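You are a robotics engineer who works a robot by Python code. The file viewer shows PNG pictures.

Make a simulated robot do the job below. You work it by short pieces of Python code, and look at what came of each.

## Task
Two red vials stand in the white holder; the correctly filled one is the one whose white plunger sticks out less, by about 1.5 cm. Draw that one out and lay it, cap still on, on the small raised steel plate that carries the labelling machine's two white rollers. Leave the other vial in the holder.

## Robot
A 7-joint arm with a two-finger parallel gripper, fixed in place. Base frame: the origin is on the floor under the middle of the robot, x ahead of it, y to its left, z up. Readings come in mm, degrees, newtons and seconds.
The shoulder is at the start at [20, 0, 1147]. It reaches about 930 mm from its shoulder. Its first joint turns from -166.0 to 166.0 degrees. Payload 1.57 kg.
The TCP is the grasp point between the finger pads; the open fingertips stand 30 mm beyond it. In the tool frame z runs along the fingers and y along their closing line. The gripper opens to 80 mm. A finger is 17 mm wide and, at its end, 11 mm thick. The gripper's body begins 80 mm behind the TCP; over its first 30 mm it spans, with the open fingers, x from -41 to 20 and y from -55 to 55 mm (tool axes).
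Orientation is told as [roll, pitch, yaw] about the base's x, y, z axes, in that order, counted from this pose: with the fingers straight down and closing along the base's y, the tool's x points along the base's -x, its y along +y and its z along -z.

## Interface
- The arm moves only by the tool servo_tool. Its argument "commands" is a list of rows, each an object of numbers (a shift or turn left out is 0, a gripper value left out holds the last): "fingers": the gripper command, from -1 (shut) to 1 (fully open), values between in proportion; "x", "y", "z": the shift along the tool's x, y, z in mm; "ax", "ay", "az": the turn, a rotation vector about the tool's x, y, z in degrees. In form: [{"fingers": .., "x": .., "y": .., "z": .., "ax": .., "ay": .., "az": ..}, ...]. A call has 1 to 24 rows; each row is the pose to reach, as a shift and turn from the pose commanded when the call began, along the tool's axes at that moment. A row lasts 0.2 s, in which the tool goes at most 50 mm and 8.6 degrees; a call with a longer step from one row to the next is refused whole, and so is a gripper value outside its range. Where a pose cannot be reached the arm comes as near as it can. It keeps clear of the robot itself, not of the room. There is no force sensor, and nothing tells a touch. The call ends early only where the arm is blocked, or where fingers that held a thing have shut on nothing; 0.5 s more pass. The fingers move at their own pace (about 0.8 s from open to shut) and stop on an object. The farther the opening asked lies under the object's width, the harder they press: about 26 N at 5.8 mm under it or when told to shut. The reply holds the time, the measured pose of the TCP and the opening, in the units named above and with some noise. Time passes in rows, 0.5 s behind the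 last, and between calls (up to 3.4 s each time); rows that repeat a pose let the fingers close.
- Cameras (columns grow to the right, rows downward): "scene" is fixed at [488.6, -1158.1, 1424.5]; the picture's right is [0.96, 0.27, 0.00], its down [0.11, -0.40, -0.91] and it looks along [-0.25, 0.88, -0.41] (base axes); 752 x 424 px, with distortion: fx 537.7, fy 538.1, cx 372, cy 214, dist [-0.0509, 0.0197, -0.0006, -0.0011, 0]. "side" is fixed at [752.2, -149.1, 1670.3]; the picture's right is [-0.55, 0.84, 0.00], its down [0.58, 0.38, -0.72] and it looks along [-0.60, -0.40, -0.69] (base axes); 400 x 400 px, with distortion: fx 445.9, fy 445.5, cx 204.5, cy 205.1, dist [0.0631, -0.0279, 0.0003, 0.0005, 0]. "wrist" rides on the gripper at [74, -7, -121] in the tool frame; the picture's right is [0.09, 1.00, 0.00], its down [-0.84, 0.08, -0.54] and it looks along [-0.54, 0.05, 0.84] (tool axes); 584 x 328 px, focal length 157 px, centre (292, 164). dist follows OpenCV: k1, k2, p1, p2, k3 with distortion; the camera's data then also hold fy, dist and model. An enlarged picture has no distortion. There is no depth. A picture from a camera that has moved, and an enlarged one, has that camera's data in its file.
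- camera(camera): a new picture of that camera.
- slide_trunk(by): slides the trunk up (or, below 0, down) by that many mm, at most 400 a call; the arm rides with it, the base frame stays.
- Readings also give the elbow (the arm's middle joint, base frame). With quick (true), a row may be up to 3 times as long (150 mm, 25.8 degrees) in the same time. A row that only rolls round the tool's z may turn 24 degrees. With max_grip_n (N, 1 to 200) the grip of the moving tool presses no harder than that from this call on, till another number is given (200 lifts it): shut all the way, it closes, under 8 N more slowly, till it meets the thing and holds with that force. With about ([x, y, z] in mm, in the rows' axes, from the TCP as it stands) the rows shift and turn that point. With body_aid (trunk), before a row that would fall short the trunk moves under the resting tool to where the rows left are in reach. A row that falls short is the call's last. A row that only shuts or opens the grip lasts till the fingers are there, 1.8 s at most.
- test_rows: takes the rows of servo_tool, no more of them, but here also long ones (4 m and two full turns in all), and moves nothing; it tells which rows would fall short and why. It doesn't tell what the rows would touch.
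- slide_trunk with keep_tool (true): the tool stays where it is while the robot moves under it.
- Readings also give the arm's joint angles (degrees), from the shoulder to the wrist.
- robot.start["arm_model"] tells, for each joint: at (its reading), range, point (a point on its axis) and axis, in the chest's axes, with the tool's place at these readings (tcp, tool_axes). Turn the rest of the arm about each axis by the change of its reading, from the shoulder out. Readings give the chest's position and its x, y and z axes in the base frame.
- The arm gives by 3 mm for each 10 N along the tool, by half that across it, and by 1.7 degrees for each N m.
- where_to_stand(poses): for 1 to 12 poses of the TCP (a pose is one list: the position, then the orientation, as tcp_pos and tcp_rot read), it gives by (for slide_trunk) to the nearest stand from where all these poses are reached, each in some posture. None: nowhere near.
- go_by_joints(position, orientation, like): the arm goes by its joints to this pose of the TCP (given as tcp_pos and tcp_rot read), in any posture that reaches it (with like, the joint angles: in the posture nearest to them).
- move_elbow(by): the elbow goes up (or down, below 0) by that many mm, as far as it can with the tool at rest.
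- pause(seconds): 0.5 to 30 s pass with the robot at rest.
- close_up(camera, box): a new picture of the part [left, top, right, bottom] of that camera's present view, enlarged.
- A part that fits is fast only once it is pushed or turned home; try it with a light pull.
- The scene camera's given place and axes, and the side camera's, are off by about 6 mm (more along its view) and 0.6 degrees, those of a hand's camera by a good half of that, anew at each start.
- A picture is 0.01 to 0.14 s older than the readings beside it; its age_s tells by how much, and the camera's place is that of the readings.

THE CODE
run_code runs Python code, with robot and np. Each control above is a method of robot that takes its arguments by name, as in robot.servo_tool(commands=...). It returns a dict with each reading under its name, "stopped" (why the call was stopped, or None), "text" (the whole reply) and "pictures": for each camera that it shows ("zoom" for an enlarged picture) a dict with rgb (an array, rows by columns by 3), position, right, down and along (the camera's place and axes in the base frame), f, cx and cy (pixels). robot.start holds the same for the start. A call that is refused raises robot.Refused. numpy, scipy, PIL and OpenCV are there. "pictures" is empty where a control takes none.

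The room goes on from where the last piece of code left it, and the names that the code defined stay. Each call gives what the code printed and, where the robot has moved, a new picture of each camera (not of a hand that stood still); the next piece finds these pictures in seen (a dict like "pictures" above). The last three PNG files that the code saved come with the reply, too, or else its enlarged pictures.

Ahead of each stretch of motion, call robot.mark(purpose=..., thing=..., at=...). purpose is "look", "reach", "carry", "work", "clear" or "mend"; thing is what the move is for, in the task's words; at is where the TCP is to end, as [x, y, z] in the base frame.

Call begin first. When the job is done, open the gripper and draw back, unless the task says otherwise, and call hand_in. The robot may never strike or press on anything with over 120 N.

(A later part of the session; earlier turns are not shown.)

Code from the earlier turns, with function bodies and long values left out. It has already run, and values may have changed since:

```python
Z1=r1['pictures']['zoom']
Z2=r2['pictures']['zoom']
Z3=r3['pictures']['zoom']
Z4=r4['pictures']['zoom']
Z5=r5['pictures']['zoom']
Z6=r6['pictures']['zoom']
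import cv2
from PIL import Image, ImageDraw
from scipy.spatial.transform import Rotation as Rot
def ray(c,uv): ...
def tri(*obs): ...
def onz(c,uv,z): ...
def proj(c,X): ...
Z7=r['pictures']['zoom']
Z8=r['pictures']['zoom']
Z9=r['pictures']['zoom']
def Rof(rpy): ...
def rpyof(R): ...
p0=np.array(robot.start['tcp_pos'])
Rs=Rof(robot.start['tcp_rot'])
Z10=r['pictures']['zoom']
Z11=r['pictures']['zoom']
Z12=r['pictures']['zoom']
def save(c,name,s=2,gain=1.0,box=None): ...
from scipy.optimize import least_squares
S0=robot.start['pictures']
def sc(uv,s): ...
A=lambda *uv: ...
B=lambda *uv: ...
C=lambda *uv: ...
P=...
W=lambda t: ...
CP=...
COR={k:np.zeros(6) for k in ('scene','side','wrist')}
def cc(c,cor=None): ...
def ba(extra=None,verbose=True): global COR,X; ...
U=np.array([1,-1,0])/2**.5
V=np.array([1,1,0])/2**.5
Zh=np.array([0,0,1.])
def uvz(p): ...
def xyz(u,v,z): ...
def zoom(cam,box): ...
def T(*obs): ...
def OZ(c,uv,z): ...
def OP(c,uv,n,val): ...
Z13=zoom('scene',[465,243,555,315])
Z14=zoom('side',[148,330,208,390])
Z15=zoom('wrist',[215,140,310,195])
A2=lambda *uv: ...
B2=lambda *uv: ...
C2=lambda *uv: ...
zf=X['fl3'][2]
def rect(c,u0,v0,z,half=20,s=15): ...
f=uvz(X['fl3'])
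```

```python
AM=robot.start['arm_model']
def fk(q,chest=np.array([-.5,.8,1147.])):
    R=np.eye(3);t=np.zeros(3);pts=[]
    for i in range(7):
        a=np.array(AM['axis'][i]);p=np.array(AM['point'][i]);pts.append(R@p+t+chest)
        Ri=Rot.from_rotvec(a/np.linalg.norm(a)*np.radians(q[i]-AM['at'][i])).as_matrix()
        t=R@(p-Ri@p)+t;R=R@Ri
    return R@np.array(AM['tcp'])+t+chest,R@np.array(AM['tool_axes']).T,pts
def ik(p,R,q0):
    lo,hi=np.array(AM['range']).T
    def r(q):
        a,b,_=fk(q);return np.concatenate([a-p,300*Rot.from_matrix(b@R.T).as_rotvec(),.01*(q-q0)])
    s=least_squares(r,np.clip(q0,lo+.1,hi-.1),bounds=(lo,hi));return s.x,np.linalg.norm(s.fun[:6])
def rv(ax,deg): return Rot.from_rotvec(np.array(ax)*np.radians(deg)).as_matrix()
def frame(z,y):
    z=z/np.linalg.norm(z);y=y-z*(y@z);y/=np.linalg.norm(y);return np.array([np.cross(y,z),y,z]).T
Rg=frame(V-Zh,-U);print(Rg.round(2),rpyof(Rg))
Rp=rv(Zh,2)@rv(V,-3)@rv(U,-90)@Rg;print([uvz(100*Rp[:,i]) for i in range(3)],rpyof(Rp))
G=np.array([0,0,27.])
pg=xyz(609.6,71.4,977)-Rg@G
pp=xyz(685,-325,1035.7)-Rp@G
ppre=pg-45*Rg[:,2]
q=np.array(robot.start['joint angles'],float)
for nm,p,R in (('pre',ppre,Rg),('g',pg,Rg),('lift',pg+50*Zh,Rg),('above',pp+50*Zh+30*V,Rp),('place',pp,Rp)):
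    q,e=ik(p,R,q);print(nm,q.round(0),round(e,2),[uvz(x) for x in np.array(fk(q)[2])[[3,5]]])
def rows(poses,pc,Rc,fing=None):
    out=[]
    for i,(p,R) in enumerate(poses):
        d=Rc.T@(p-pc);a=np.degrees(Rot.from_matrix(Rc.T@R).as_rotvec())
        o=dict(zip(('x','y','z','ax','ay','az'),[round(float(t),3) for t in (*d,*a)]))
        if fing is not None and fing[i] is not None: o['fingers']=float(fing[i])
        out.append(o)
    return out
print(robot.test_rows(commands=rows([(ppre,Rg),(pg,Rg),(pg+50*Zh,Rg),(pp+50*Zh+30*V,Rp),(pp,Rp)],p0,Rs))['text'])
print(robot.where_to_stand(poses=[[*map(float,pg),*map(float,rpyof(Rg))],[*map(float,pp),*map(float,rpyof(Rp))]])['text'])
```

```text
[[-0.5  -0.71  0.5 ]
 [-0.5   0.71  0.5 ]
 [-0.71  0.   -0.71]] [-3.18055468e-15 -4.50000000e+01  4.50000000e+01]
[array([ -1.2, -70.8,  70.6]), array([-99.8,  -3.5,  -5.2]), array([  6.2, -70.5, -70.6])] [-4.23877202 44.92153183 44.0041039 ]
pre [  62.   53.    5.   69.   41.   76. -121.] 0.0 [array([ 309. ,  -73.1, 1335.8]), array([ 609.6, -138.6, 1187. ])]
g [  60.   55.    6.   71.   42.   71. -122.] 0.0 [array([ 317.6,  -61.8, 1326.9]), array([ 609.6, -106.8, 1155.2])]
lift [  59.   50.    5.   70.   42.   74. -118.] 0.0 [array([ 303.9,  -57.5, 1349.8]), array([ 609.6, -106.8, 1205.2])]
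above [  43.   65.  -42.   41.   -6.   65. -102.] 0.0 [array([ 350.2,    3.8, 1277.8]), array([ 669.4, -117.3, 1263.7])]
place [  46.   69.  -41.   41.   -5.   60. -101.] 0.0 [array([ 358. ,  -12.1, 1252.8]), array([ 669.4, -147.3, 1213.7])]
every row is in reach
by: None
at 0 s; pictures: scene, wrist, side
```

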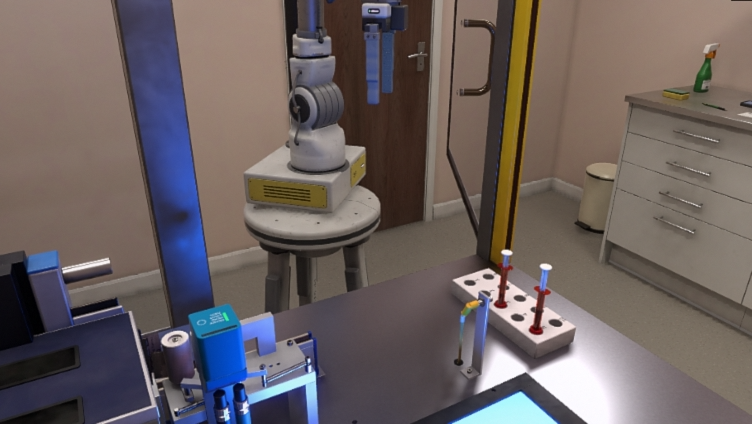

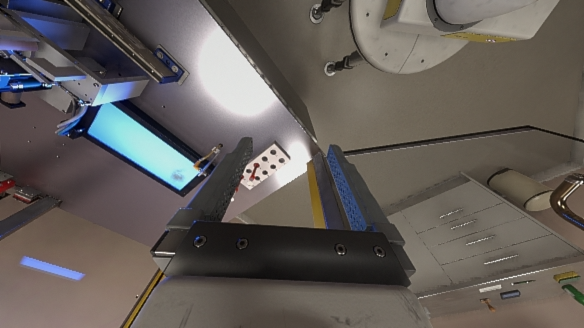

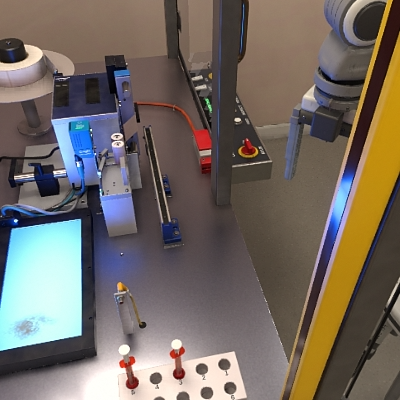

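```python
from scipy.spatial.transform import Slerp
from math import comb
def bez(cp,t):
    n=len(cp)-1;return sum(comb(n,i)*(1-t)**(n-i)*t**i*np.array(c) for i,c in enumerate(cp))
def bezs(cp,s):
    tt=np.linspace(0,1,400);Q=np.array([bez(cp,t) for t in tt]);L=np.r_[0,np.cumsum(np.linalg.norm(np.diff(Q,axis=0),axis=1))]
    return bez(cp,np.interp(s*L[-1],L,tt))
ease=lambda t:(1-np.cos(np.pi*np.clip(t,0,1)))/2
def sl(Ra,Rb,t): return Slerp([0,1],Rot.from_matrix([Ra,Rb]))(float(np.clip(t,0,1))).as_matrix()
def steps(poses,pc,Rc):
    L=[(pc,Rc)]+poses
    return [(round(float(np.linalg.norm(b[0]-a[0])),1),round(float(np.degrees(Rot.from_matrix(a[1].T@b[1]).magnitude())),1)) for a,b in zip(L,L[1:])]
pc,Rc=p0.copy(),Rs.copy()
fo=lambda mm:mm/40-1
def go(poses,fing=None,**kw):
    global pc,Rc,last,pm,Rm
    last=robot.servo_tool(commands=rows(poses,pc,Rc,fing),**kw)
    pc,Rc=poses[-1]
    pm,Rm=np.array(last['tcp_pos']),Rof(last['tcp_rot'])
    print(last['text']);print('stopped',last['stopped'],'cmd',uvz(pc),'meas',uvz(pm),'rot err',np.degrees(Rot.from_matrix(Rm@Rc.T).as_rotvec()).round(2))
ppre=pg-35*Rg[:,2]
N=14
path=[(bezs([p0,ppre-70*Rg[:,2]+20*Zh,ppre],ease(i/N)),sl(Rs,Rg,ease(i/N))) for i in range(1,N+1)]
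print(steps(path,pc,Rc))
fing=[fo(80-40*ease(i/N)) for i in range(1,N+1)]
t=robot.test_rows(commands=rows(path,pc,Rc,fing))['text'];print(t)
if 'every row' in t:
    robot.mark(purpose='reach',thing='correctly filled red vial',at=[float(round(a,1)) for a in pg])
    go(path,fing)
```

```text
[(4.4, 0.8), (13.0, 2.3), (20.9, 3.7), (27.8, 5.0), (33.3, 5.9), (37.1, 6.6), (39.1, 7.0), (39.1, 7.0), (37.1, 6.6), (33.3, 5.9), (27.8, 5.0), (20.9, 3.7), (13.0, 2.3), (4.4, 0.8)]
every row is in reach
clock: 3.2
tcp_pos: [450.0, -411.1, 1021.8]
tcp_rot: [-0.3, -45.0, 45.2]
finger_gap: 40.0
joint angles: [53.4, 53.2, -9.6, 70.3, 52.0, 79.0, -126.1]
elbow: [199.1, -250.6, 1337.5]
joints allow a turn about the tool's z of: [300.0, -50.0]
trunk travel left (down, up): [-327.0, 153.0]
chest position: [-0.5, 0.8, 1147.0]
chest axes: [[1.0, 0.0, 0.0], [0.0, 1.0, 0.0], [0.0, 0.0, 1.0]]
stopped None cmd [ 609.6   27.6 1020.8] meas [ 608.9   27.5 1021.8] rot err [-0.15 -0.15 -0.01]
at 3 s; pictures: scene, wrist, side
```

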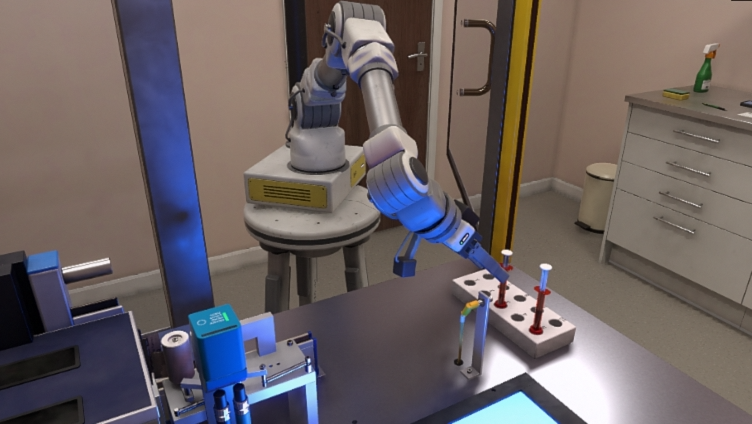

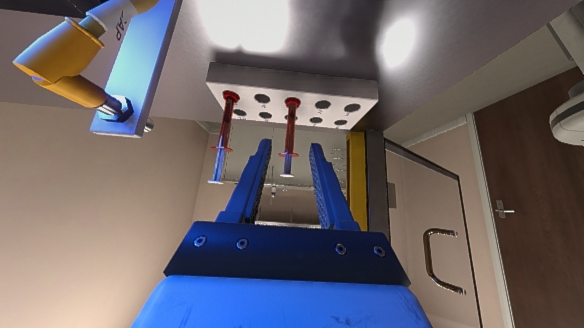

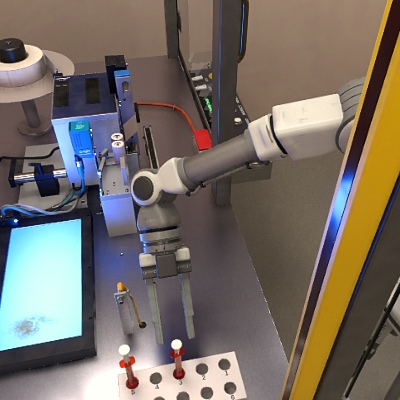

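```python
Z16=zoom('scene',[450,240,560,315]);Z17=zoom('side',[143,315,213,385]);Z18=zoom('wrist',[200,80,390,190])
p1,R1=pm.copy(),Rm.copy()
def over(c,name,s,pts,gain=1.2):
    a=(255*(c['rgb']/255.)**(1/gain)).astype(np.uint8)
    im=Image.fromarray(a).resize((int(a.shape[1]*s),int(a.shape[0]*s)),Image.LANCZOS);d=ImageDraw.Draw(im)
    out=[]
    for p in pts:
        x,y=(proj(cc(c),p)+.5)*s-.5;d.ellipse([x-2.5,y-2.5,x+2.5,y+2.5],fill=(0,255,0));out.append((round(x),round(y)))
    im.save(name);print(name,out)
def tips(p,R,gap): return [p+R@np.array([x,s*(gap/2+t),30]) for s in (1,-1) for t in (0,11) for x in (8.5,-8.5)]
pts=tips(pm,Rm,40)+[X[n] for n in ('pl3','fl3','h3','pl5','fl5')]
over(Z16,'a.png',2,pts);over(Z17,'b.png',2.5,pts);over(Z18,'c.png',2.5,pts)
```

```text
a.png [(493, 322), (566, 228), (444, 289), (516, 196), (682, 450), (758, 352), (737, 486), (813, 388), (768, 138), (750, 296), (700, 727), (1207, 302), (1166, 564)]
b.png [(627, 308), (643, 347), (719, 291), (737, 329), (287, 370), (295, 411), (193, 388), (199, 429), (478, 420), (489, 536), (516, 833), (-268, 496), (-227, 669)]
c.png [(848, 477), (830, 580), (925, 483), (903, 586), (565, 452), (562, 557), (487, 445), (487, 551), (677, 717), (690, 563), (721, 169), (150, 764), (190, 519)]
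at 3 s; pictures: a.png, b.png, c.png
```

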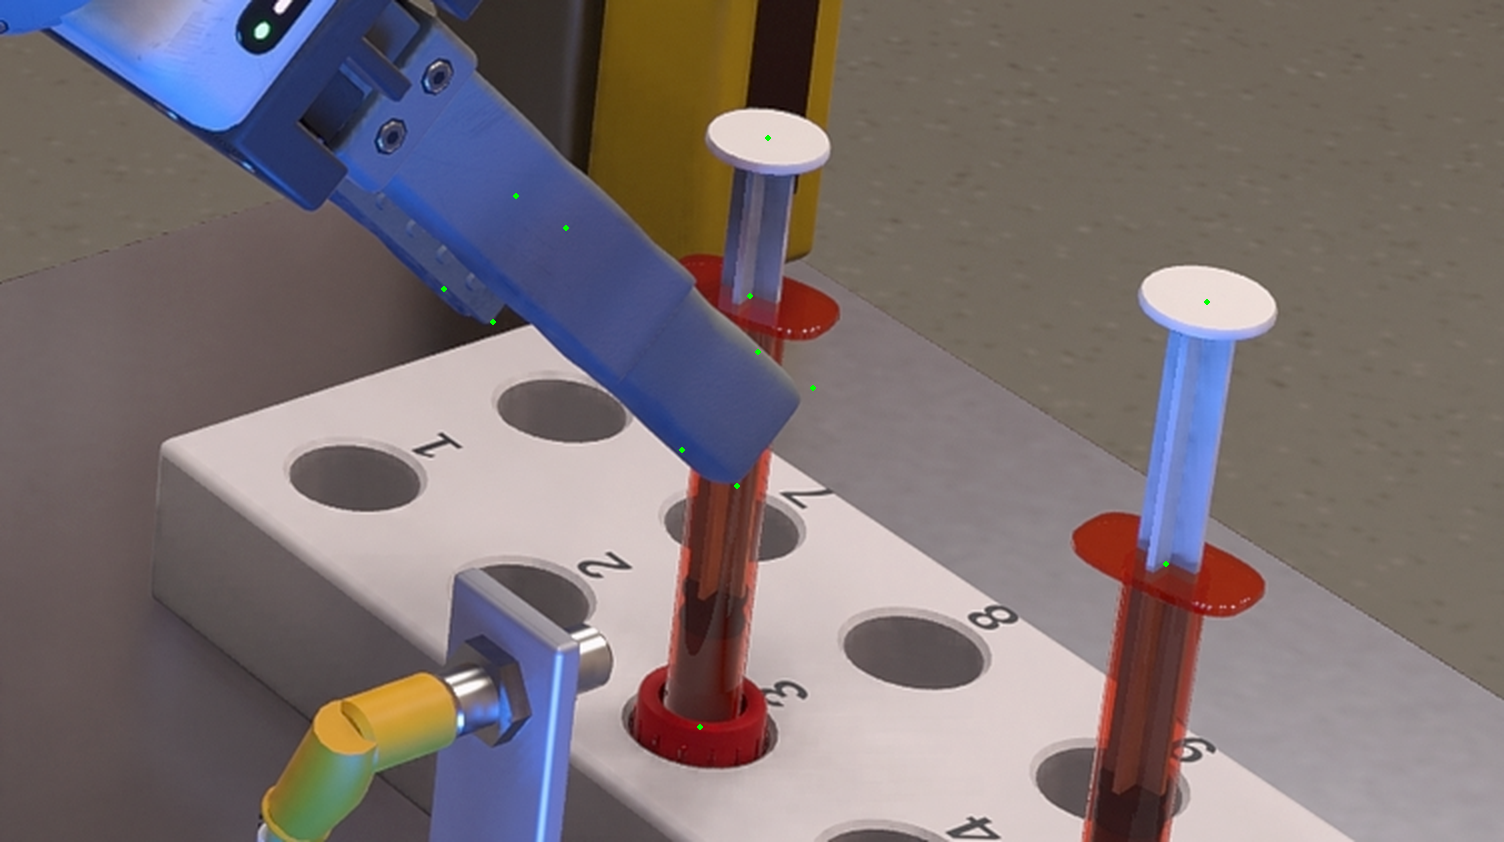

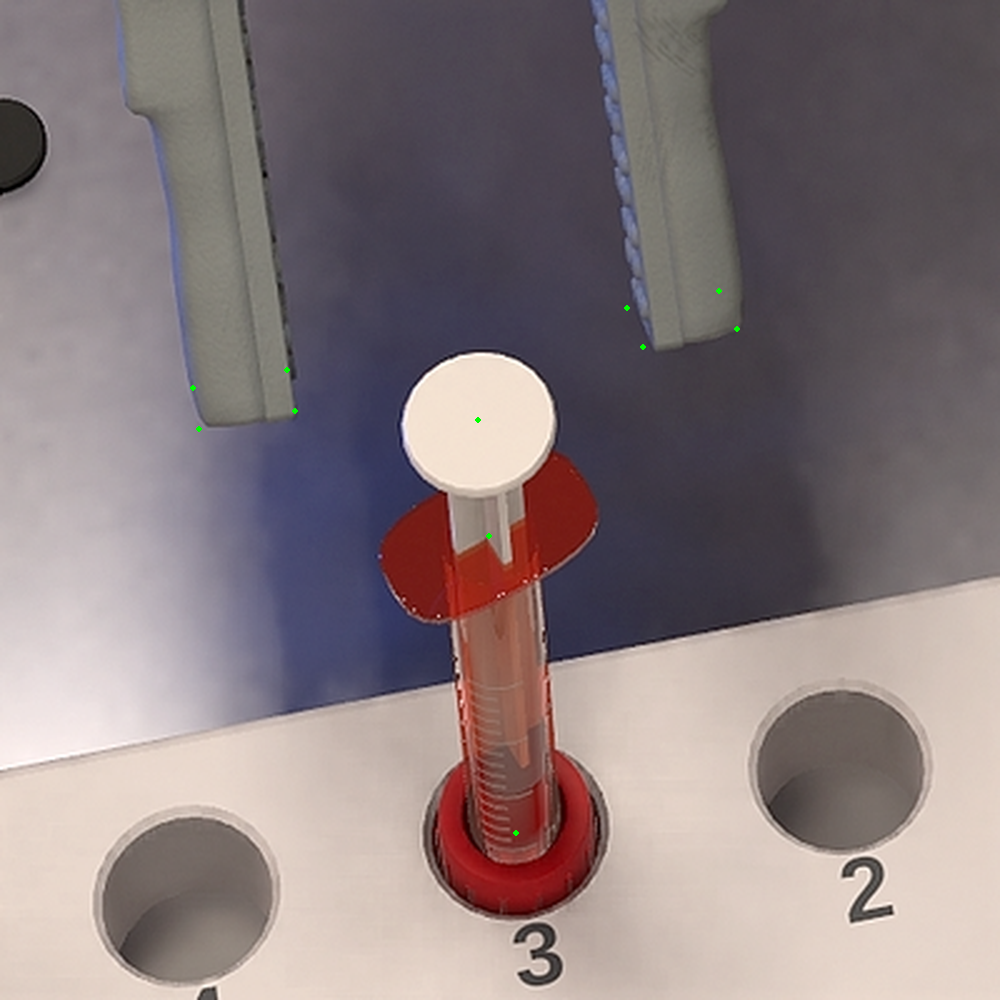

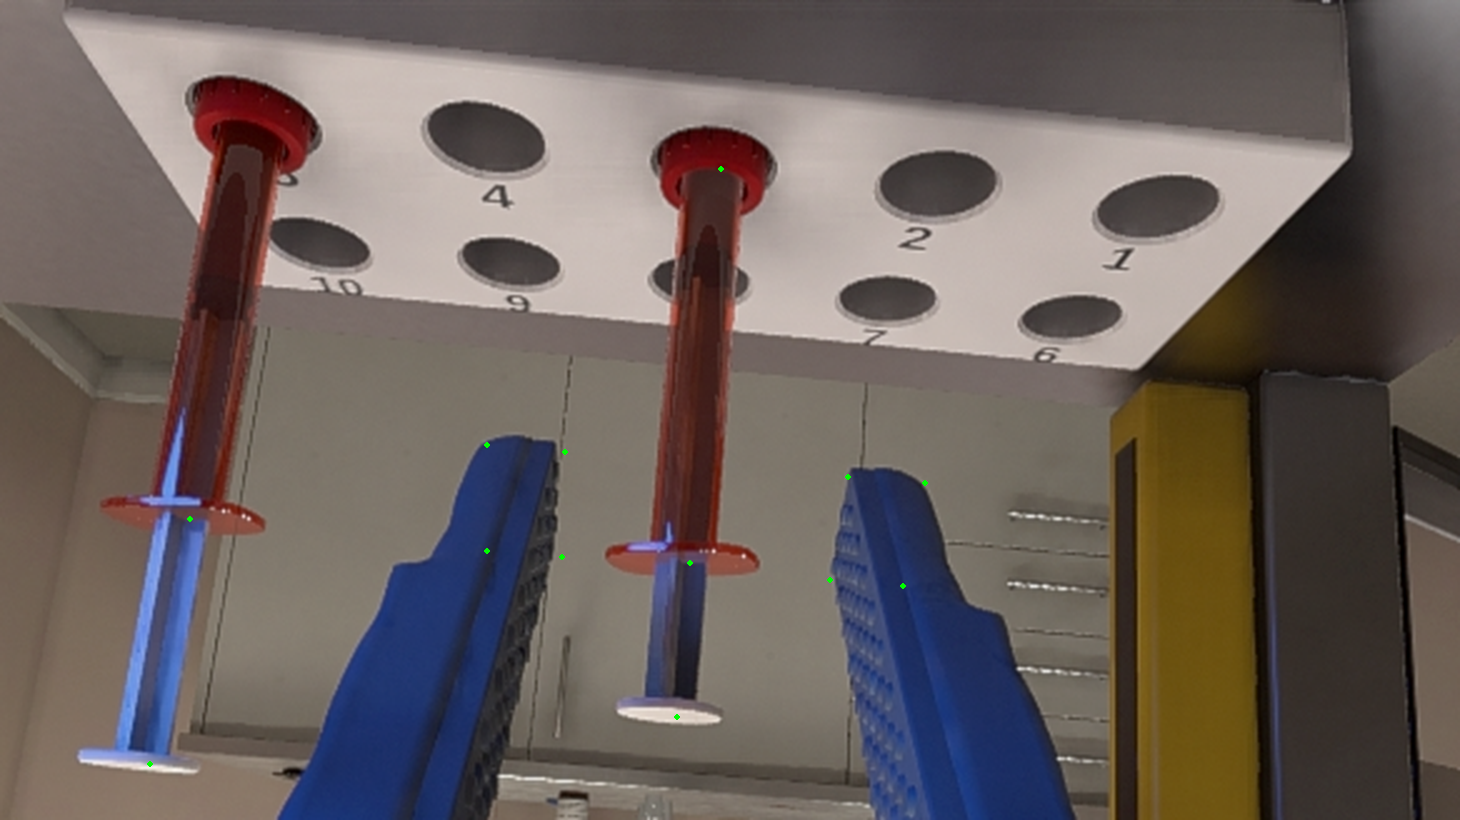

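```python
pg=xyz(610.5,71.4,974.3)-Rg@G
N=4
path=[(ppre+(pg-ppre)*ease(i/N),Rg) for i in range(1,N+1)]+[(pg,Rg)]
fing=[fo(36),fo(32),fo(28),fo(24),-1]
robot.mark(purpose='reach',thing='correctly filled red vial',at=[float(round(a,1)) for a in pg])
go(path,fing,max_grip_n=15)
Z19=zoom('scene',[450,240,560,315]);Z20=zoom('side',[143,315,213,385]);Z21=zoom('wrist',[215,85,375,220])
pts=tips(pm,Rm,last['finger_gap'])+[X[n] for n in ('pl3','fl3','h3','pl5','fl5')]
over(Z19,'a.png',2,pts);over(Z20,'b.png',2.5,pts);over(Z21,'c.png',2.5,pts)
```

```text
clock: 5.5
tcp_pos: [468.3, -394.4, 994.7]
tcp_rot: [-0.4, -45.0, 45.1]
finger_gap: 8.4
joint angles: [51.7, 54.9, -8.4, 71.9, 53.1, 75.1, -127.0]
elbow: [212.7, -246.1, 1328.4]
joints allow a turn about the tool's z of: [300.0, -50.0]
trunk travel left (down, up): [-327.0, 153.0]
chest position: [-0.5, 0.8, 1147.0]
chest axes: [[1.0, 0.0, 0.0], [0.0, 1.0, 0.0], [0.0, 0.0, 1.0]]
stopped None cmd [610.5  52.3 993.4] meas [610.   52.3 994.7] rot err [-0.2  -0.2  -0.18]
a.png [(688, 495), (761, 402), (638, 460), (709, 369), (728, 522), (801, 429), (781, 558), (854, 464), (768, 138), (750, 296), (700, 727), (1207, 302), (1166, 564)]
b.png [(527, 642), (540, 689), (620, 624), (635, 671), (456, 655), (467, 702), (362, 673), (372, 720), (478, 420), (489, 536), (516, 833), (-268, 496), (-227, 669)]
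c.png [(731, 357), (721, 441), (794, 362), (781, 446), (683, 352), (675, 437), (619, 347), (615, 433), (683, 706), (695, 551), (724, 164), (166, 760), (209, 513)]
at 6 s; pictures: scene, wrist, side, a.png, b.png, c.png
```

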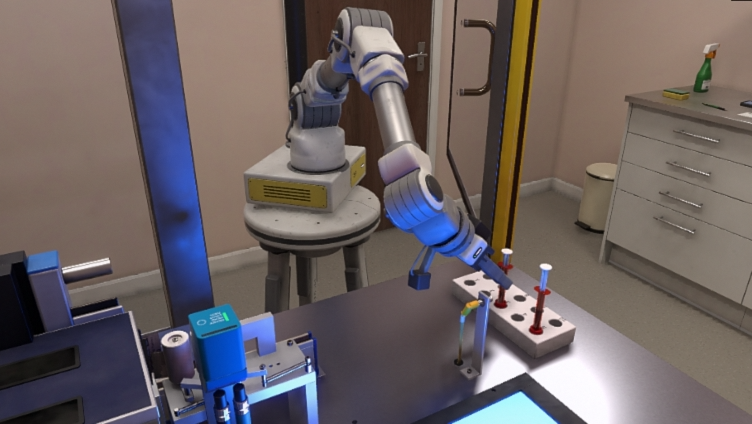

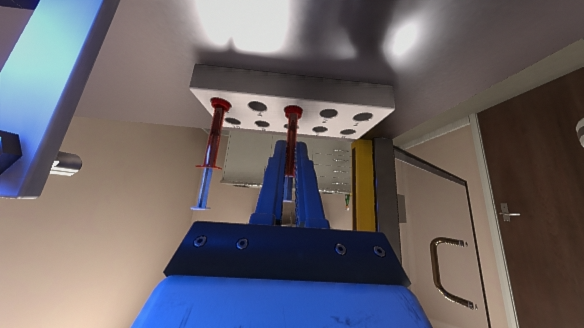

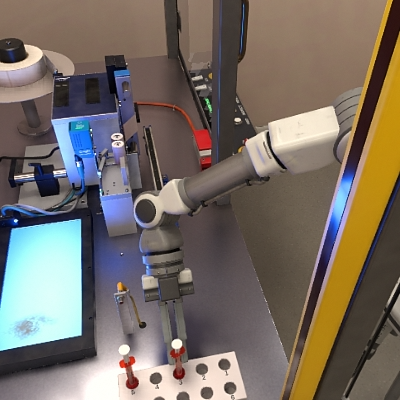

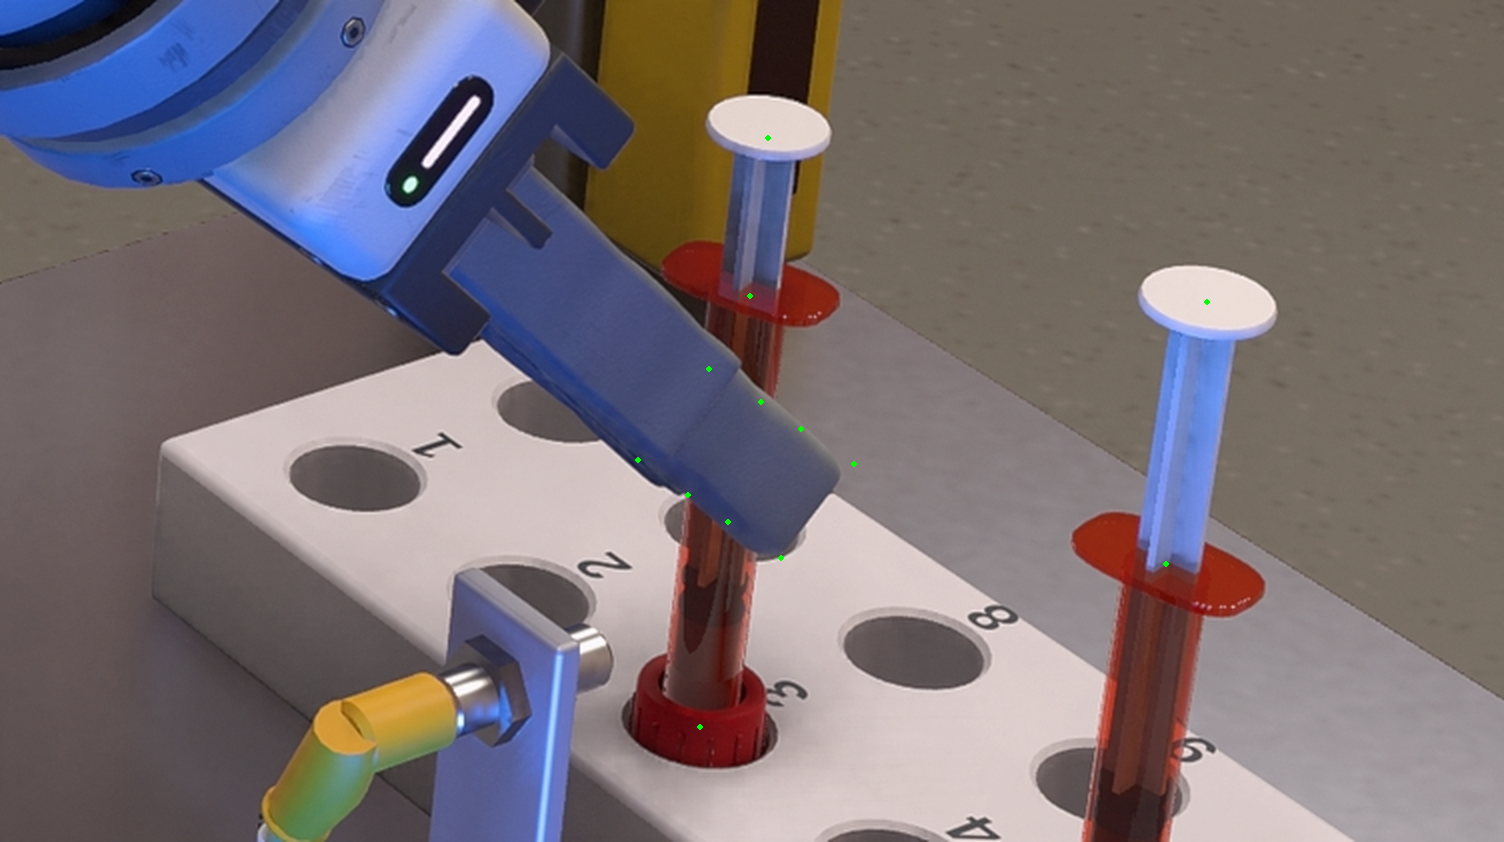

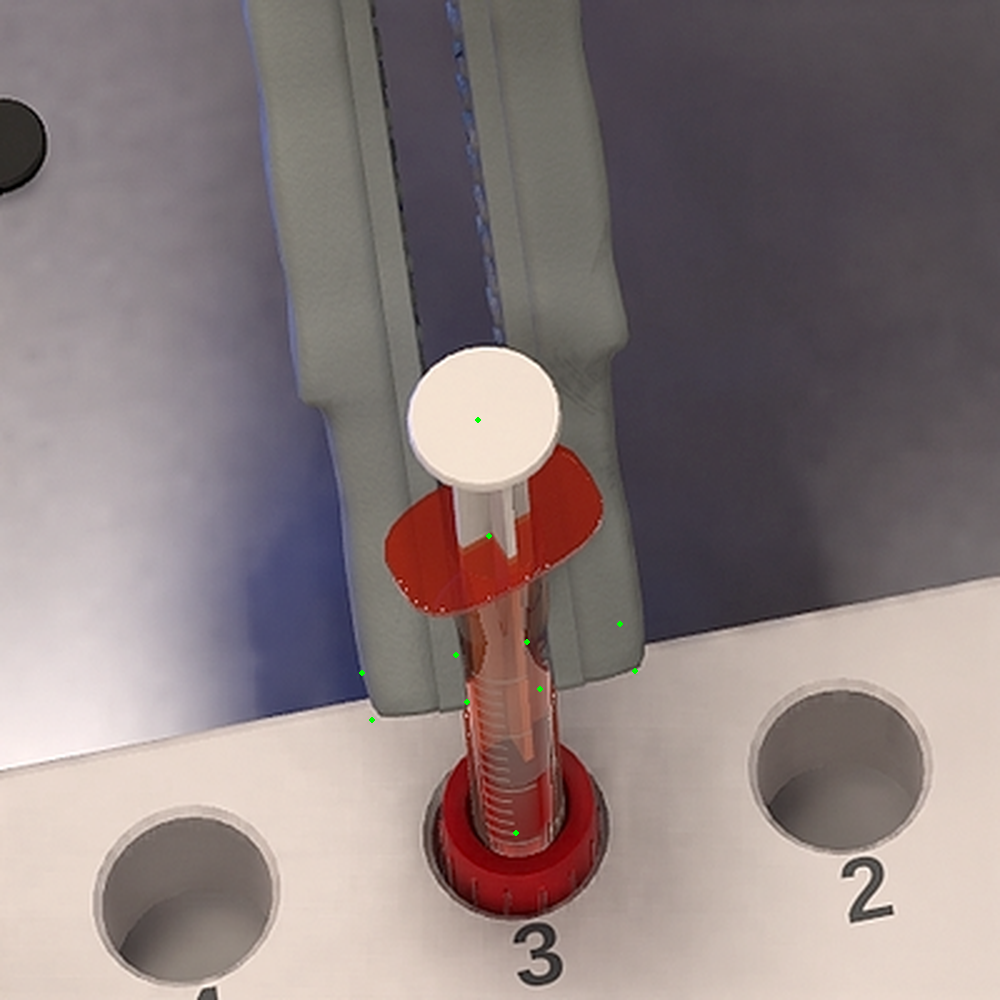

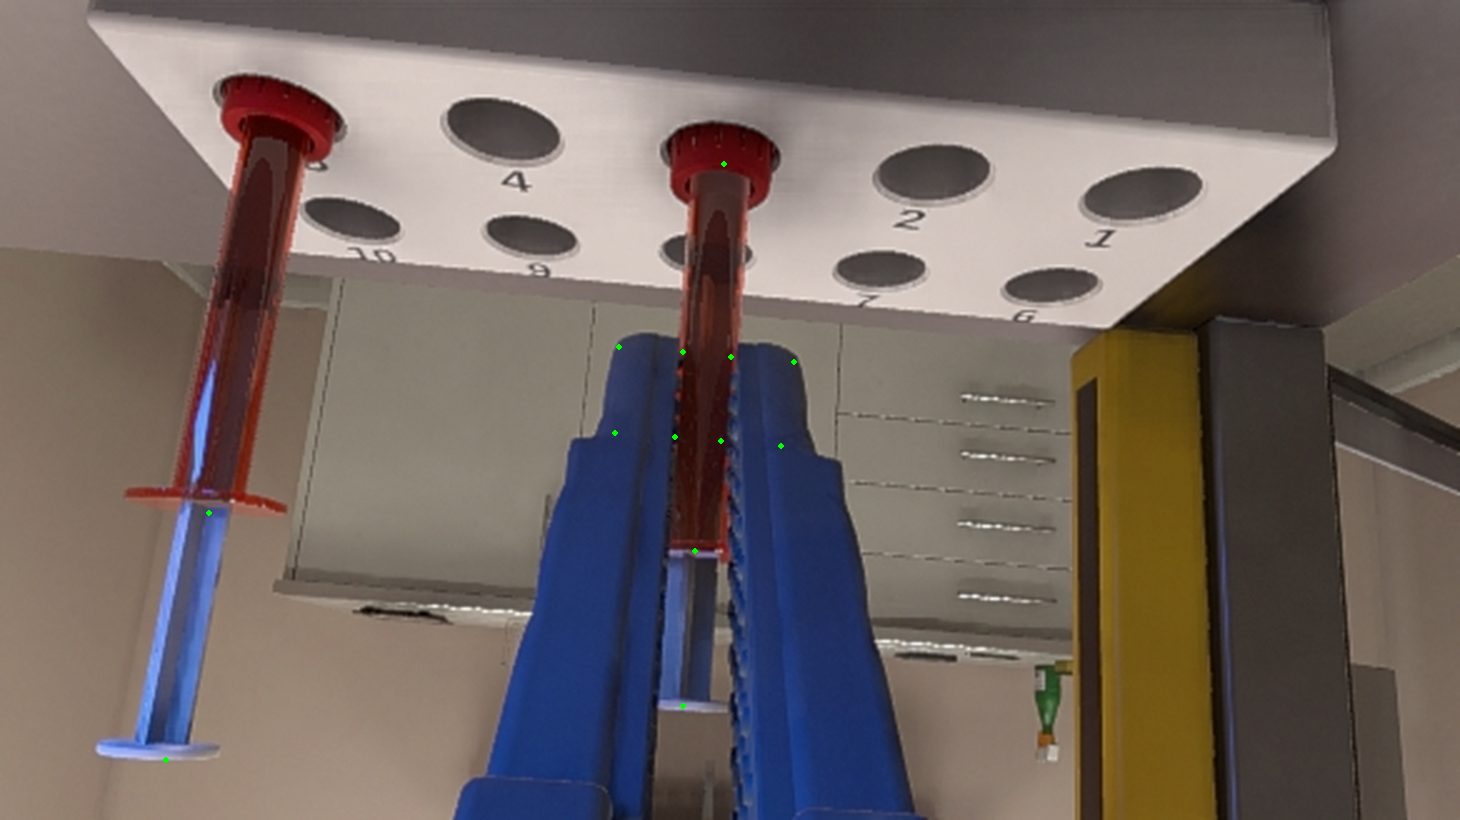

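```python
p2,R2=pm.copy(),Rm.copy()
pl=pg+42*Zh
N=5
path=[(pg+(pl-pg)*ease(i/N),Rg) for i in range(1,N+1)]
robot.mark(purpose='carry',thing='correctly filled red vial',at=[float(round(a,1)) for a in pp])
go(path)
Z22=zoom('scene',[440,220,580,310]);Z23=zoom('side',[143,300,213,370]);Z24=zoom('wrist',[215,85,375,220])
pts=tips(pm,Rm,last['finger_gap'])+[X[n]+pm-p2 for n in ('pl3','fl3','h3')]
over(Z22,'a.png',2,pts);over(Z23,'b.png',2.5,pts);over(Z24,'c.png',2.5,pts)
```

```text
clock: 7.0
tcp_pos: [467.5, -393.8, 1035.5]
tcp_rot: [-0.3, -44.9, 45.1]
finger_gap: 9.4
joint angles: [50.6, 51.2, -10.5, 71.4, 53.2, 78.5, -124.3]
elbow: [205.8, -238.5, 1346.7]
joints allow a turn about the tool's z of: [300.0, -50.0]
trunk travel left (down, up): [-327.0, 153.0]
chest position: [-0.5, 0.8, 1146.9]
chest axes: [[1.0, 0.0, 0.0], [0.0, 1.0, 0.0], [0.0, 0.0, 1.0]]
stopped None cmd [ 610.5   52.3 1035.4] meas [ 609.    52.1 1035.5] rot err [-0.22 -0.08 -0.11]
a.png [(668, 388), (729, 310), (624, 361), (685, 283), (706, 412), (767, 333), (751, 441), (813, 360), (738, 79), (723, 216), (679, 590)]
b.png [(527, 675), (540, 720), (623, 658), (639, 702), (444, 691), (456, 736), (347, 709), (356, 754), (471, 434), (483, 559), (510, 881)]
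c.png [(743, 347), (733, 431), (805, 352), (792, 436), (689, 342), (681, 427), (625, 337), (621, 422), (692, 693), (704, 540), (732, 156)]
at 7 s; pictures: scene, wrist, side, a.png, b.png, c.png
```

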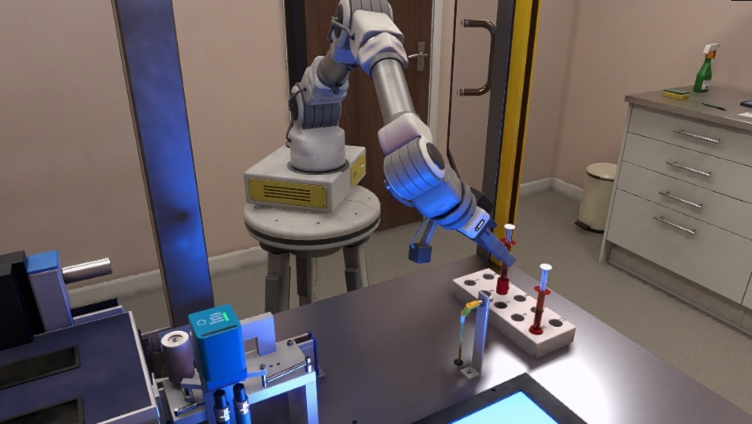

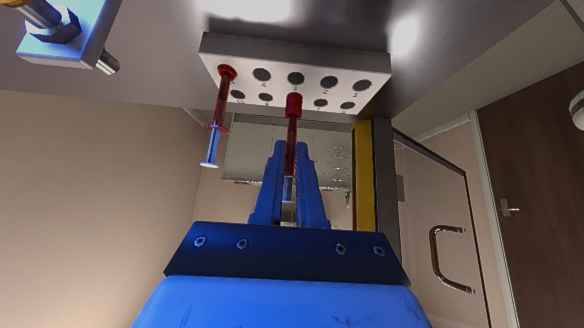

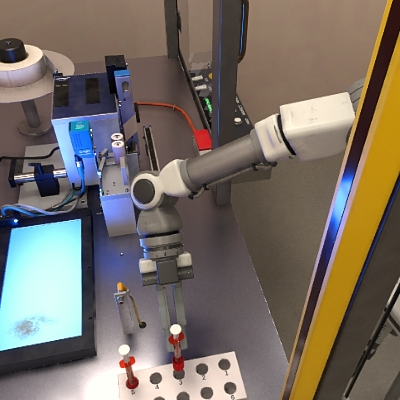

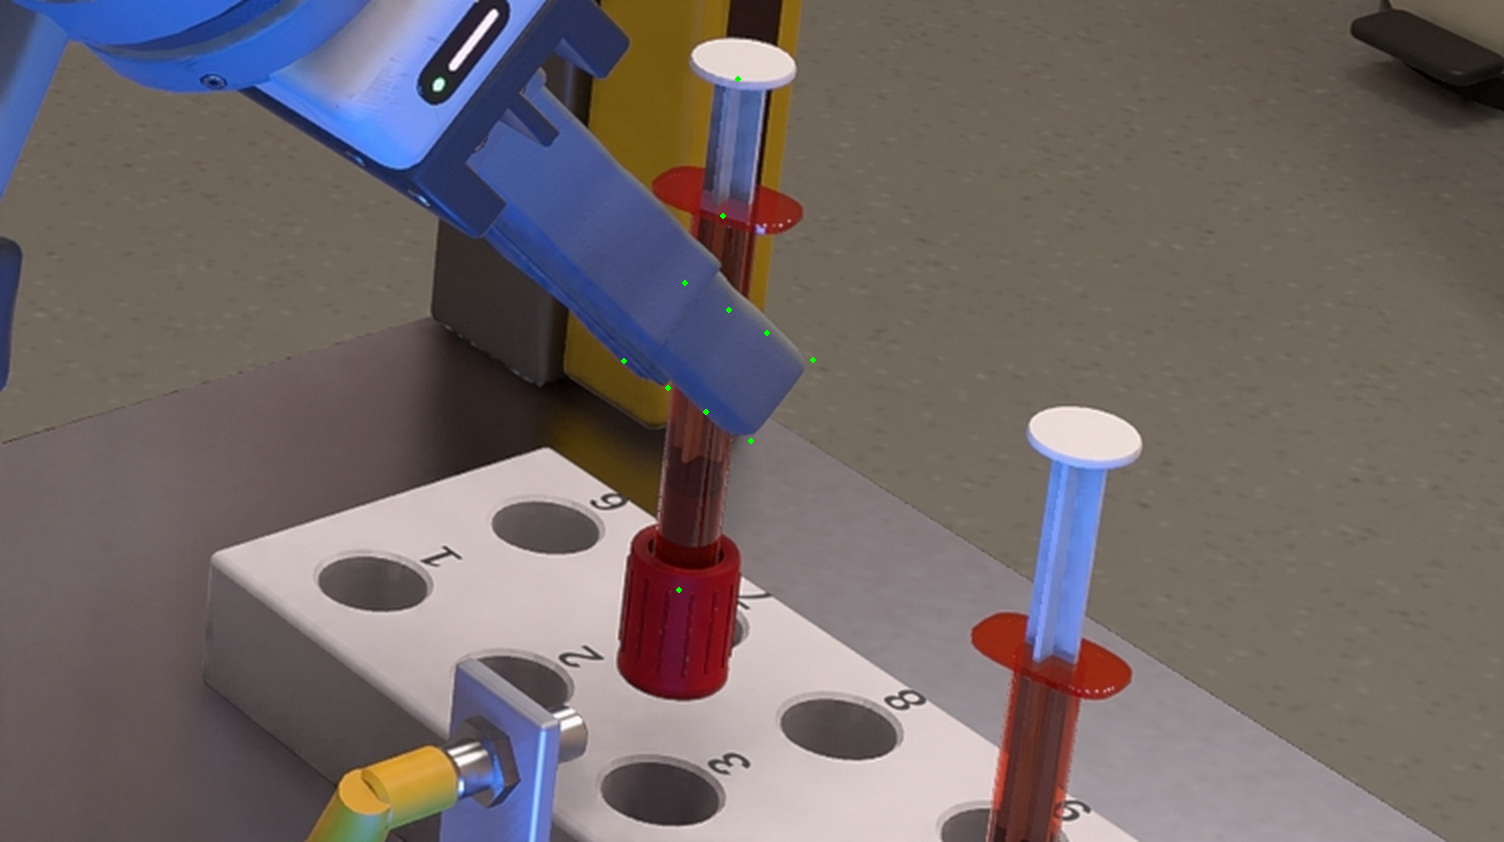

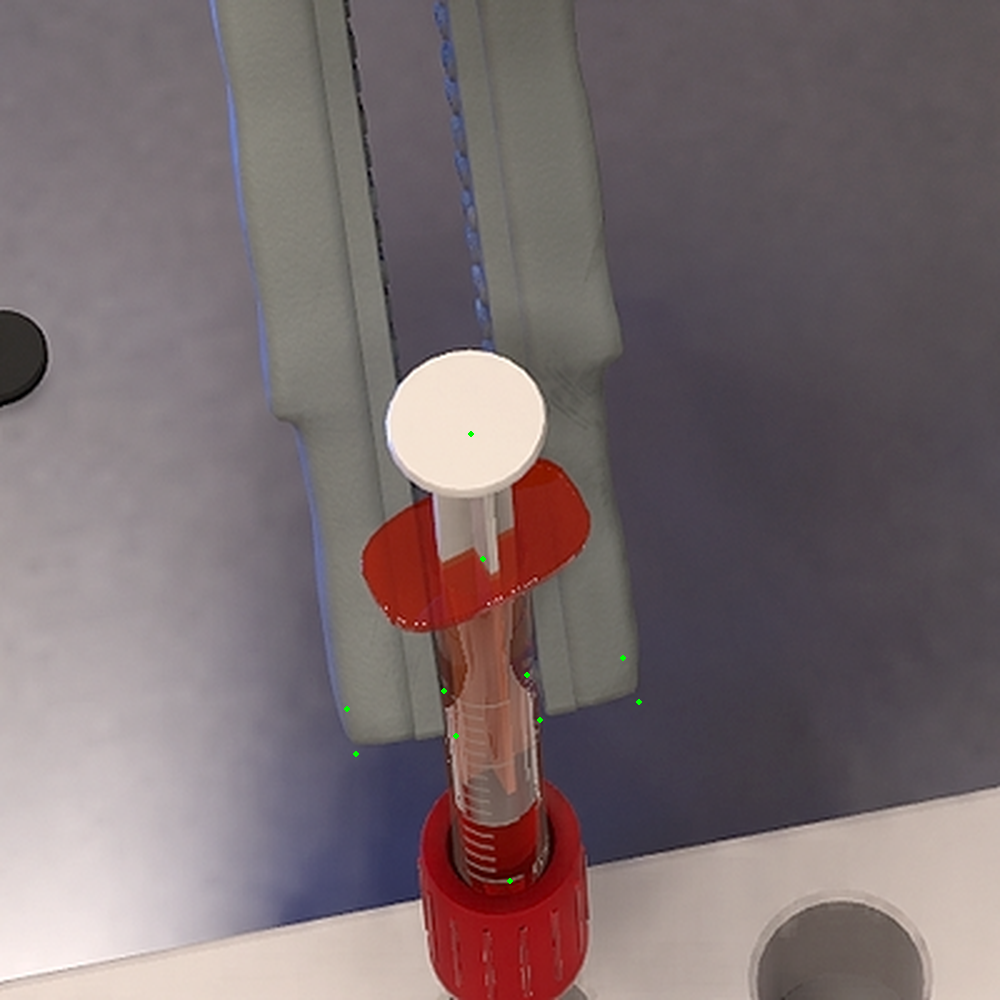

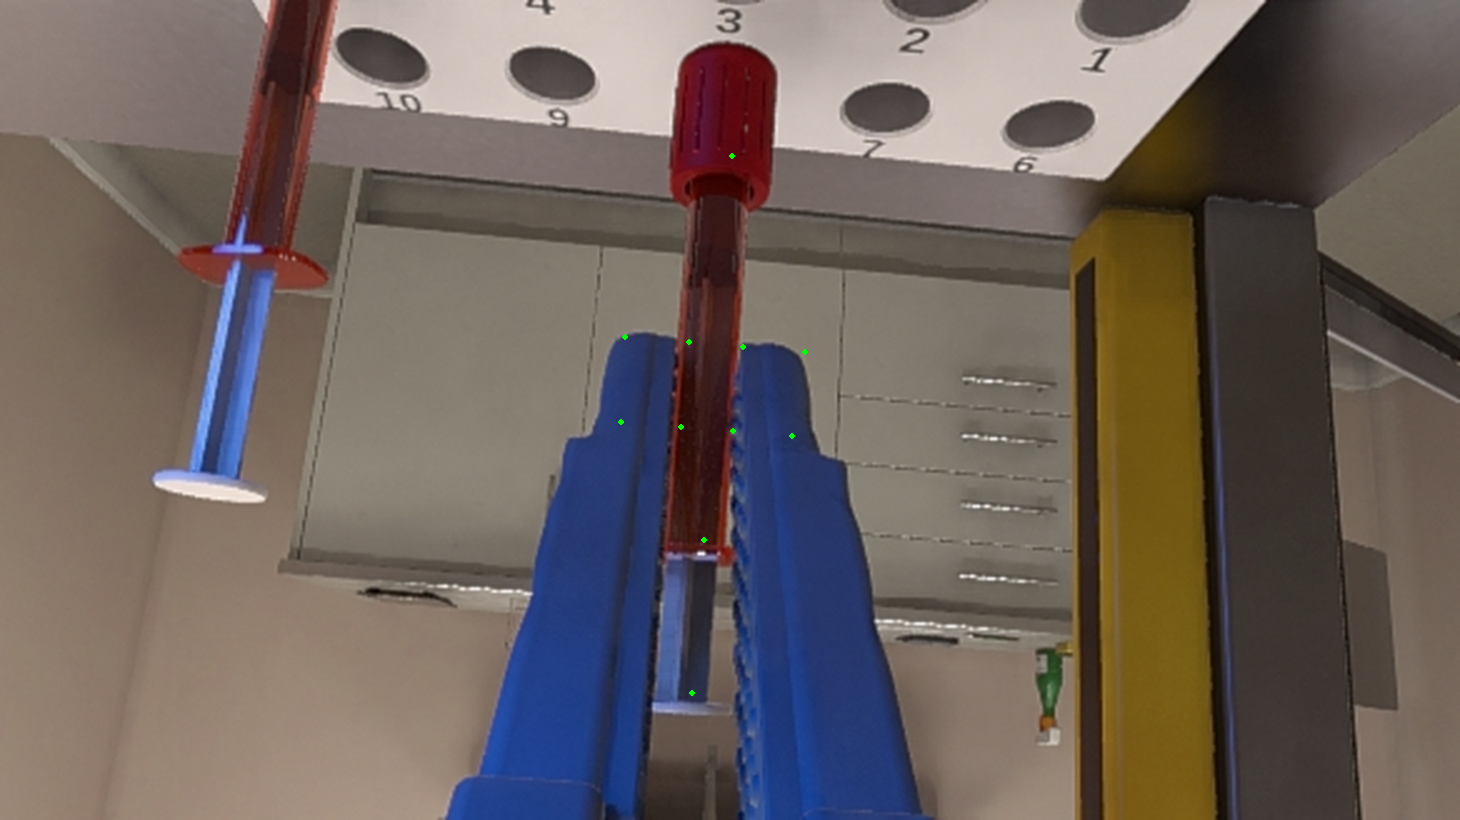

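```python
A3=lambda *uv:(Z22,sc(uv,2));B3=lambda *uv:(Z23,sc(uv,2.5))
print('pl',T(A3(743.5,60.5),B3(466,420)));print('fl',T(A3(727.5,200),B3(476,545)));print('captop',T(A3(686,546),B3(502,838)))
def circ(c,ax,r,n=24):
    ax=ax/np.linalg.norm(ax);a=np.cross(ax,U);a/=np.linalg.norm(a);b=np.cross(ax,a)
    return [c+r*(np.cos(t)*a+np.sin(t)*b) for t in np.linspace(0,2*np.pi,n,endpoint=False)]
for zb in (949,950,951,952):
    print(zb,max(((proj(cc(Z22),p)+.5)*2-.5)[1] for p in circ(xyz(609.5,71.4,zb),Zh,9,60)))
gl=pl+Rg@G
ga=xyz(684,-312,1066)
Rp=rv(Zh,1.5)@rv(V,-2)@rv(U,-90)@Rg
N=18
cp=[gl,gl+xyz(0,-30,75),xyz(630,-120,1115),xyz(682,-230,1125),ga]
path=[]
for i in range(1,N+1):
    s=ease(i/N);R=sl(Rg,Rp,ease(i/(N-1)));g=bezs(cp,s);path.append((g-R@G,R))
capT=Rg.T@(xyz(609.5,71.4,950)-pl)
q=np.array(last['joint angles'],float)
for p,R in path:
    q,e=ik(p,R,q);print(uvz(p+R@G),'cap',uvz(p+R@capT),'cam',uvz(p+R@np.array([74,-7,-121])),'wrist',uvz(p-225*R[:,2]),q.round(0))
print(steps(path,pc,Rc));print(robot.test_rows(commands=rows(path,pc,Rc))['text'])
```

```text
pl (array([ 609. ,   71.2, 1071. ]), [0.0, 0.0])
fl (array([ 609.2,   71.2, 1045.3]), [0.0, 0.0])
captop (array([609.2,  70.9, 978.7]), [0.2, 0.2])
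949 720.9099248526627
950 715.9997985761064
951 711.0849670546107
952 706.1654235215647
[ 610.5   70.1 1019.3] cap [609.5  69.2 953. ] cam [ 617.5  -86.1 1073.7] wrist [ 610.4 -105.7 1199.8] [  50.   51.  -11.   70.   53.   79. -123.]
[ 610.7   65.5 1027.7] cap [609.8  62.  961.5] cam [ 617.6  -88.5 1088.3] wrist [ 610.3 -103.  1215.1] [  49.   50.  -12.   70.   51.   79. -122.]
[ 611.4   55.7 1039.9] cap [610.6  47.9 974.1] cam [ 618.1  -94.1 1110.3] wrist [ 610.6 -100.3 1237.8] [  48.   49.  -14.   69.   48.   79. -120.]
[ 613.1   39.6 1053.7] cap [612.5  26.1 988.8] cam [ 619.5 -103.4 1136.9] wrist [ 611.7  -98.6 1264.4] [  47.   47.  -16.   67.   45.   80. -118.]
[ 616.    17.3 1067.2] cap [ 615.6   -3.1 1004.1] cam [ 622.1 -116.  1165.2] wrist [ 613.9  -97.6 1291.5] [  46.   46.  -19.   65.   41.   81. -115.]
[ 620.4  -10.3 1079.3] cap [ 620.2  -38.2 1019.2] cam [ 626.  -130.5 1193. ] wrist [ 617.3  -96.7 1316. ] [  44.   46.  -22.   61.   36.   82. -113.]
[ 626.2  -41.8 1089.5] cap [ 626.2  -77.6 1033.6] cam [ 631.2 -145.7 1218.3] wrist [ 622.1  -95.6 1335.6] [  43.   47.  -25.   57.   31.   82. -112.]
[ 633.3  -76.1 1097.4] cap [ 633.5 -119.4 1047.2] cam [ 637.6 -160.6 1239.7] wrist [ 628.1  -94.4 1348.7] [  42.   49.  -29.   53.   26.   83. -111.]
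[ 641.3 -111.7 1102.9] cap [ 641.8 -161.9 1059.5] cam [ 645.  -174.8 1256. ] wrist [ 635.   -93.6 1354.2] [  42.   51.  -32.   50.   21.   82. -111.]
[ 650.1 -147.6 1105.7] cap [ 650.6 -203.4 1069.9] cam [ 653.  -188.3 1266.2] wrist [ 642.7  -94.  1351.9] [  41.   53.  -36.   46.   17.   81. -110.]
[ 658.9 -182.3 1105.7] cap [ 659.5 -242.4 1077.8] cam [ 661.1 -201.1 1270.3] wrist [ 650.5  -96.1 1342.4] [  41.   56.  -39.   43.   13.   79. -110.]
[ 667.  -214.8 1102.8] cap [ 667.8 -277.9 1082.4] cam [ 668.7 -213.2 1268.4] wrist [ 657.9 -100.1 1327. ] [  41.   59.  -41.   41.   10.   76. -109.]
[ 673.9 -243.9 1097.1] cap [ 674.7 -308.8 1083.6] cam [ 675.1 -224.6 1261.6] wrist [ 664.1 -105.9 1307.8] [  42.   62.  -44.   40.    7.   73. -109.]
[ 679.  -268.5 1089.4] cap [ 679.7 -334.3 1081.5] cam [ 679.7 -234.9 1251.5] wrist [ 668.7 -112.6 1287.1] [  42.   64.  -46.   39.    5.   70. -107.]
[ 682.  -287.7 1080.8] cap [ 682.8 -353.9 1077.3] cam [ 682.4 -243.8 1240.5] wrist [ 671.4 -119.4 1268.1] [  42.   66.  -48.   39.    3.   68. -106.]
[ 683.4 -301.3 1073.1] cap [ 684.2 -367.6 1072.2] cam [ 683.7 -251.1 1230.9] wrist [ 672.6 -125.8 1253.6] [  43.   68.  -49.   39.    3.   66. -105.]
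[ 683.9 -309.4 1067.9] cap [ 684.7 -375.7 1067.8] cam [ 684.1 -257.  1225. ] wrist [ 673.  -131.4 1245.9] [  43.   69.  -49.   39.    2.   65. -105.]
[ 684. -312. 1066.] cap [ 684.7 -378.3 1066. ] cam [ 684.1 -259.7 1223.1] wrist [ 673.1 -134.  1244.1] [  44.   69.  -49.   39.    2.   65. -105.]
[(3.4, 0.8), (9.9, 2.3), (15.8, 3.7), (20.8, 5.0), (25.0, 6.1), (28.3, 7.1), (30.7, 7.7), (32.4, 8.2), (33.2, 8.3), (33.2, 8.2), (32.5, 7.7), (30.8, 7.1), (28.3, 6.1), (24.9, 5.0), (20.6, 3.7), (15.4, 2.3), (9.5, 0.8), (3.2, 0.0)]
every row is in reach
at 7 s; pictures: scene, wrist, side
```

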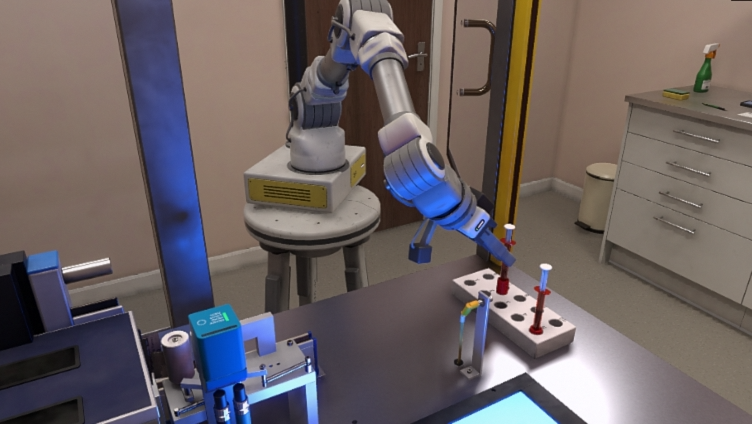

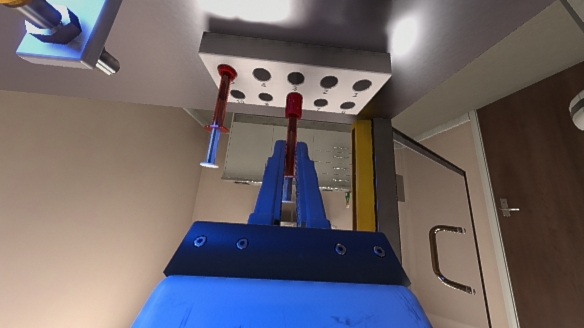

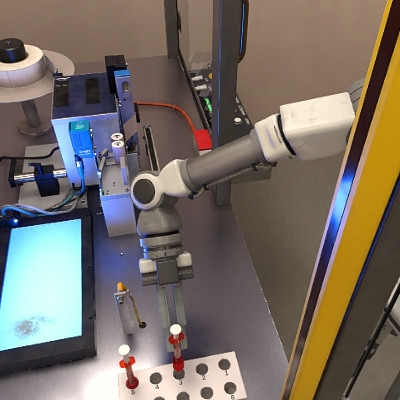

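```python
ga=xyz(684.5,-314,1060)
cp=[gl,gl+xyz(0,-35,55),xyz(630,-120,1095),xyz(683,-240,1110),ga]
path=[]
for i in range(1,N+1):
    s=ease(i/N);R=sl(Rg,Rp,ease(i/(N-1)));g=bezs(cp,s);path.append((g-R@G,R))
pp=xyz(684.5,-329,1035.7)-Rp@G
t=robot.test_rows(commands=rows(path,pc,Rc))['text'];print(t)
if 'every row' in t:
    robot.mark(purpose='carry',thing='correctly filled red vial',at=[float(round(a,1)) for a in pp])
    go(path)
    Z25=zoom('scene',[210,295,360,395]);Z26=zoom('side',[78,130,153,205]);Z27=zoom('wrist',[205,70,385,172])
    pts=tips(pc,Rc,9)+[X[n] for n in ('pc_near','pc_far','bolt','post','brk_top','brk_top2','brk_end','armbolt','armback')]
    over(Z25,'a.png',2,pts);over(Z26,'b.png',2.5,pts);over(Z27,'c.png',2.5,pts)
```

```text
every row is in reach
clock: 10.9
tcp_pos: [273.3, -690.5, 1079.4]
tcp_rot: [-3.0, 45.0, 44.4]
finger_gap: 9.4
joint angles: [43.2, 68.6, -48.0, 40.5, 1.3, 63.3, -104.5]
elbow: [252.4, -258.8, 1256.0]
joints allow a turn about the tool's z of: [290.0, -70.0]
trunk travel left (down, up): [-327.0, 153.0]
chest position: [-0.6, 0.8, 1146.7]
chest axes: [[1.0, 0.0, 0.0001], [0.0, 1.0, 0.0], [-0.0001, 0.0, 1.0]]
stopped None cmd [ 683.3 -294.9 1079.1] meas [ 681.5 -295.  1079.4] rot err [-0.11 -0.06  0.02]
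a.png [(725, 306), (816, 353), (694, 265), (785, 313), (750, 340), (842, 388), (783, 383), (875, 431), (1005, 636), (822, 366), (794, 384), (942, 518), (657, 175), (635, 141), (385, 256), (564, 585), (159, 657)]
b.png [(471, 583), (486, 689), (541, 575), (556, 681), (414, 590), (428, 696), (343, 598), (358, 705), (293, 889), (702, 832), (649, 790), (304, 776), (572, 507), (627, 498), (556, 365), (283, 531), (369, 362)]
c.png [(720, 570), (708, 683), (804, 577), (787, 690), (651, 564), (642, 678), (566, 556), (562, 671), (473, 777), (888, 815), (848, 763), (494, 714), (867, 535), (938, 540), (885, 265), (530, 362), (668, 111)]
at 11 s; pictures: scene, wrist, side, a.png, b.png, c.png
```

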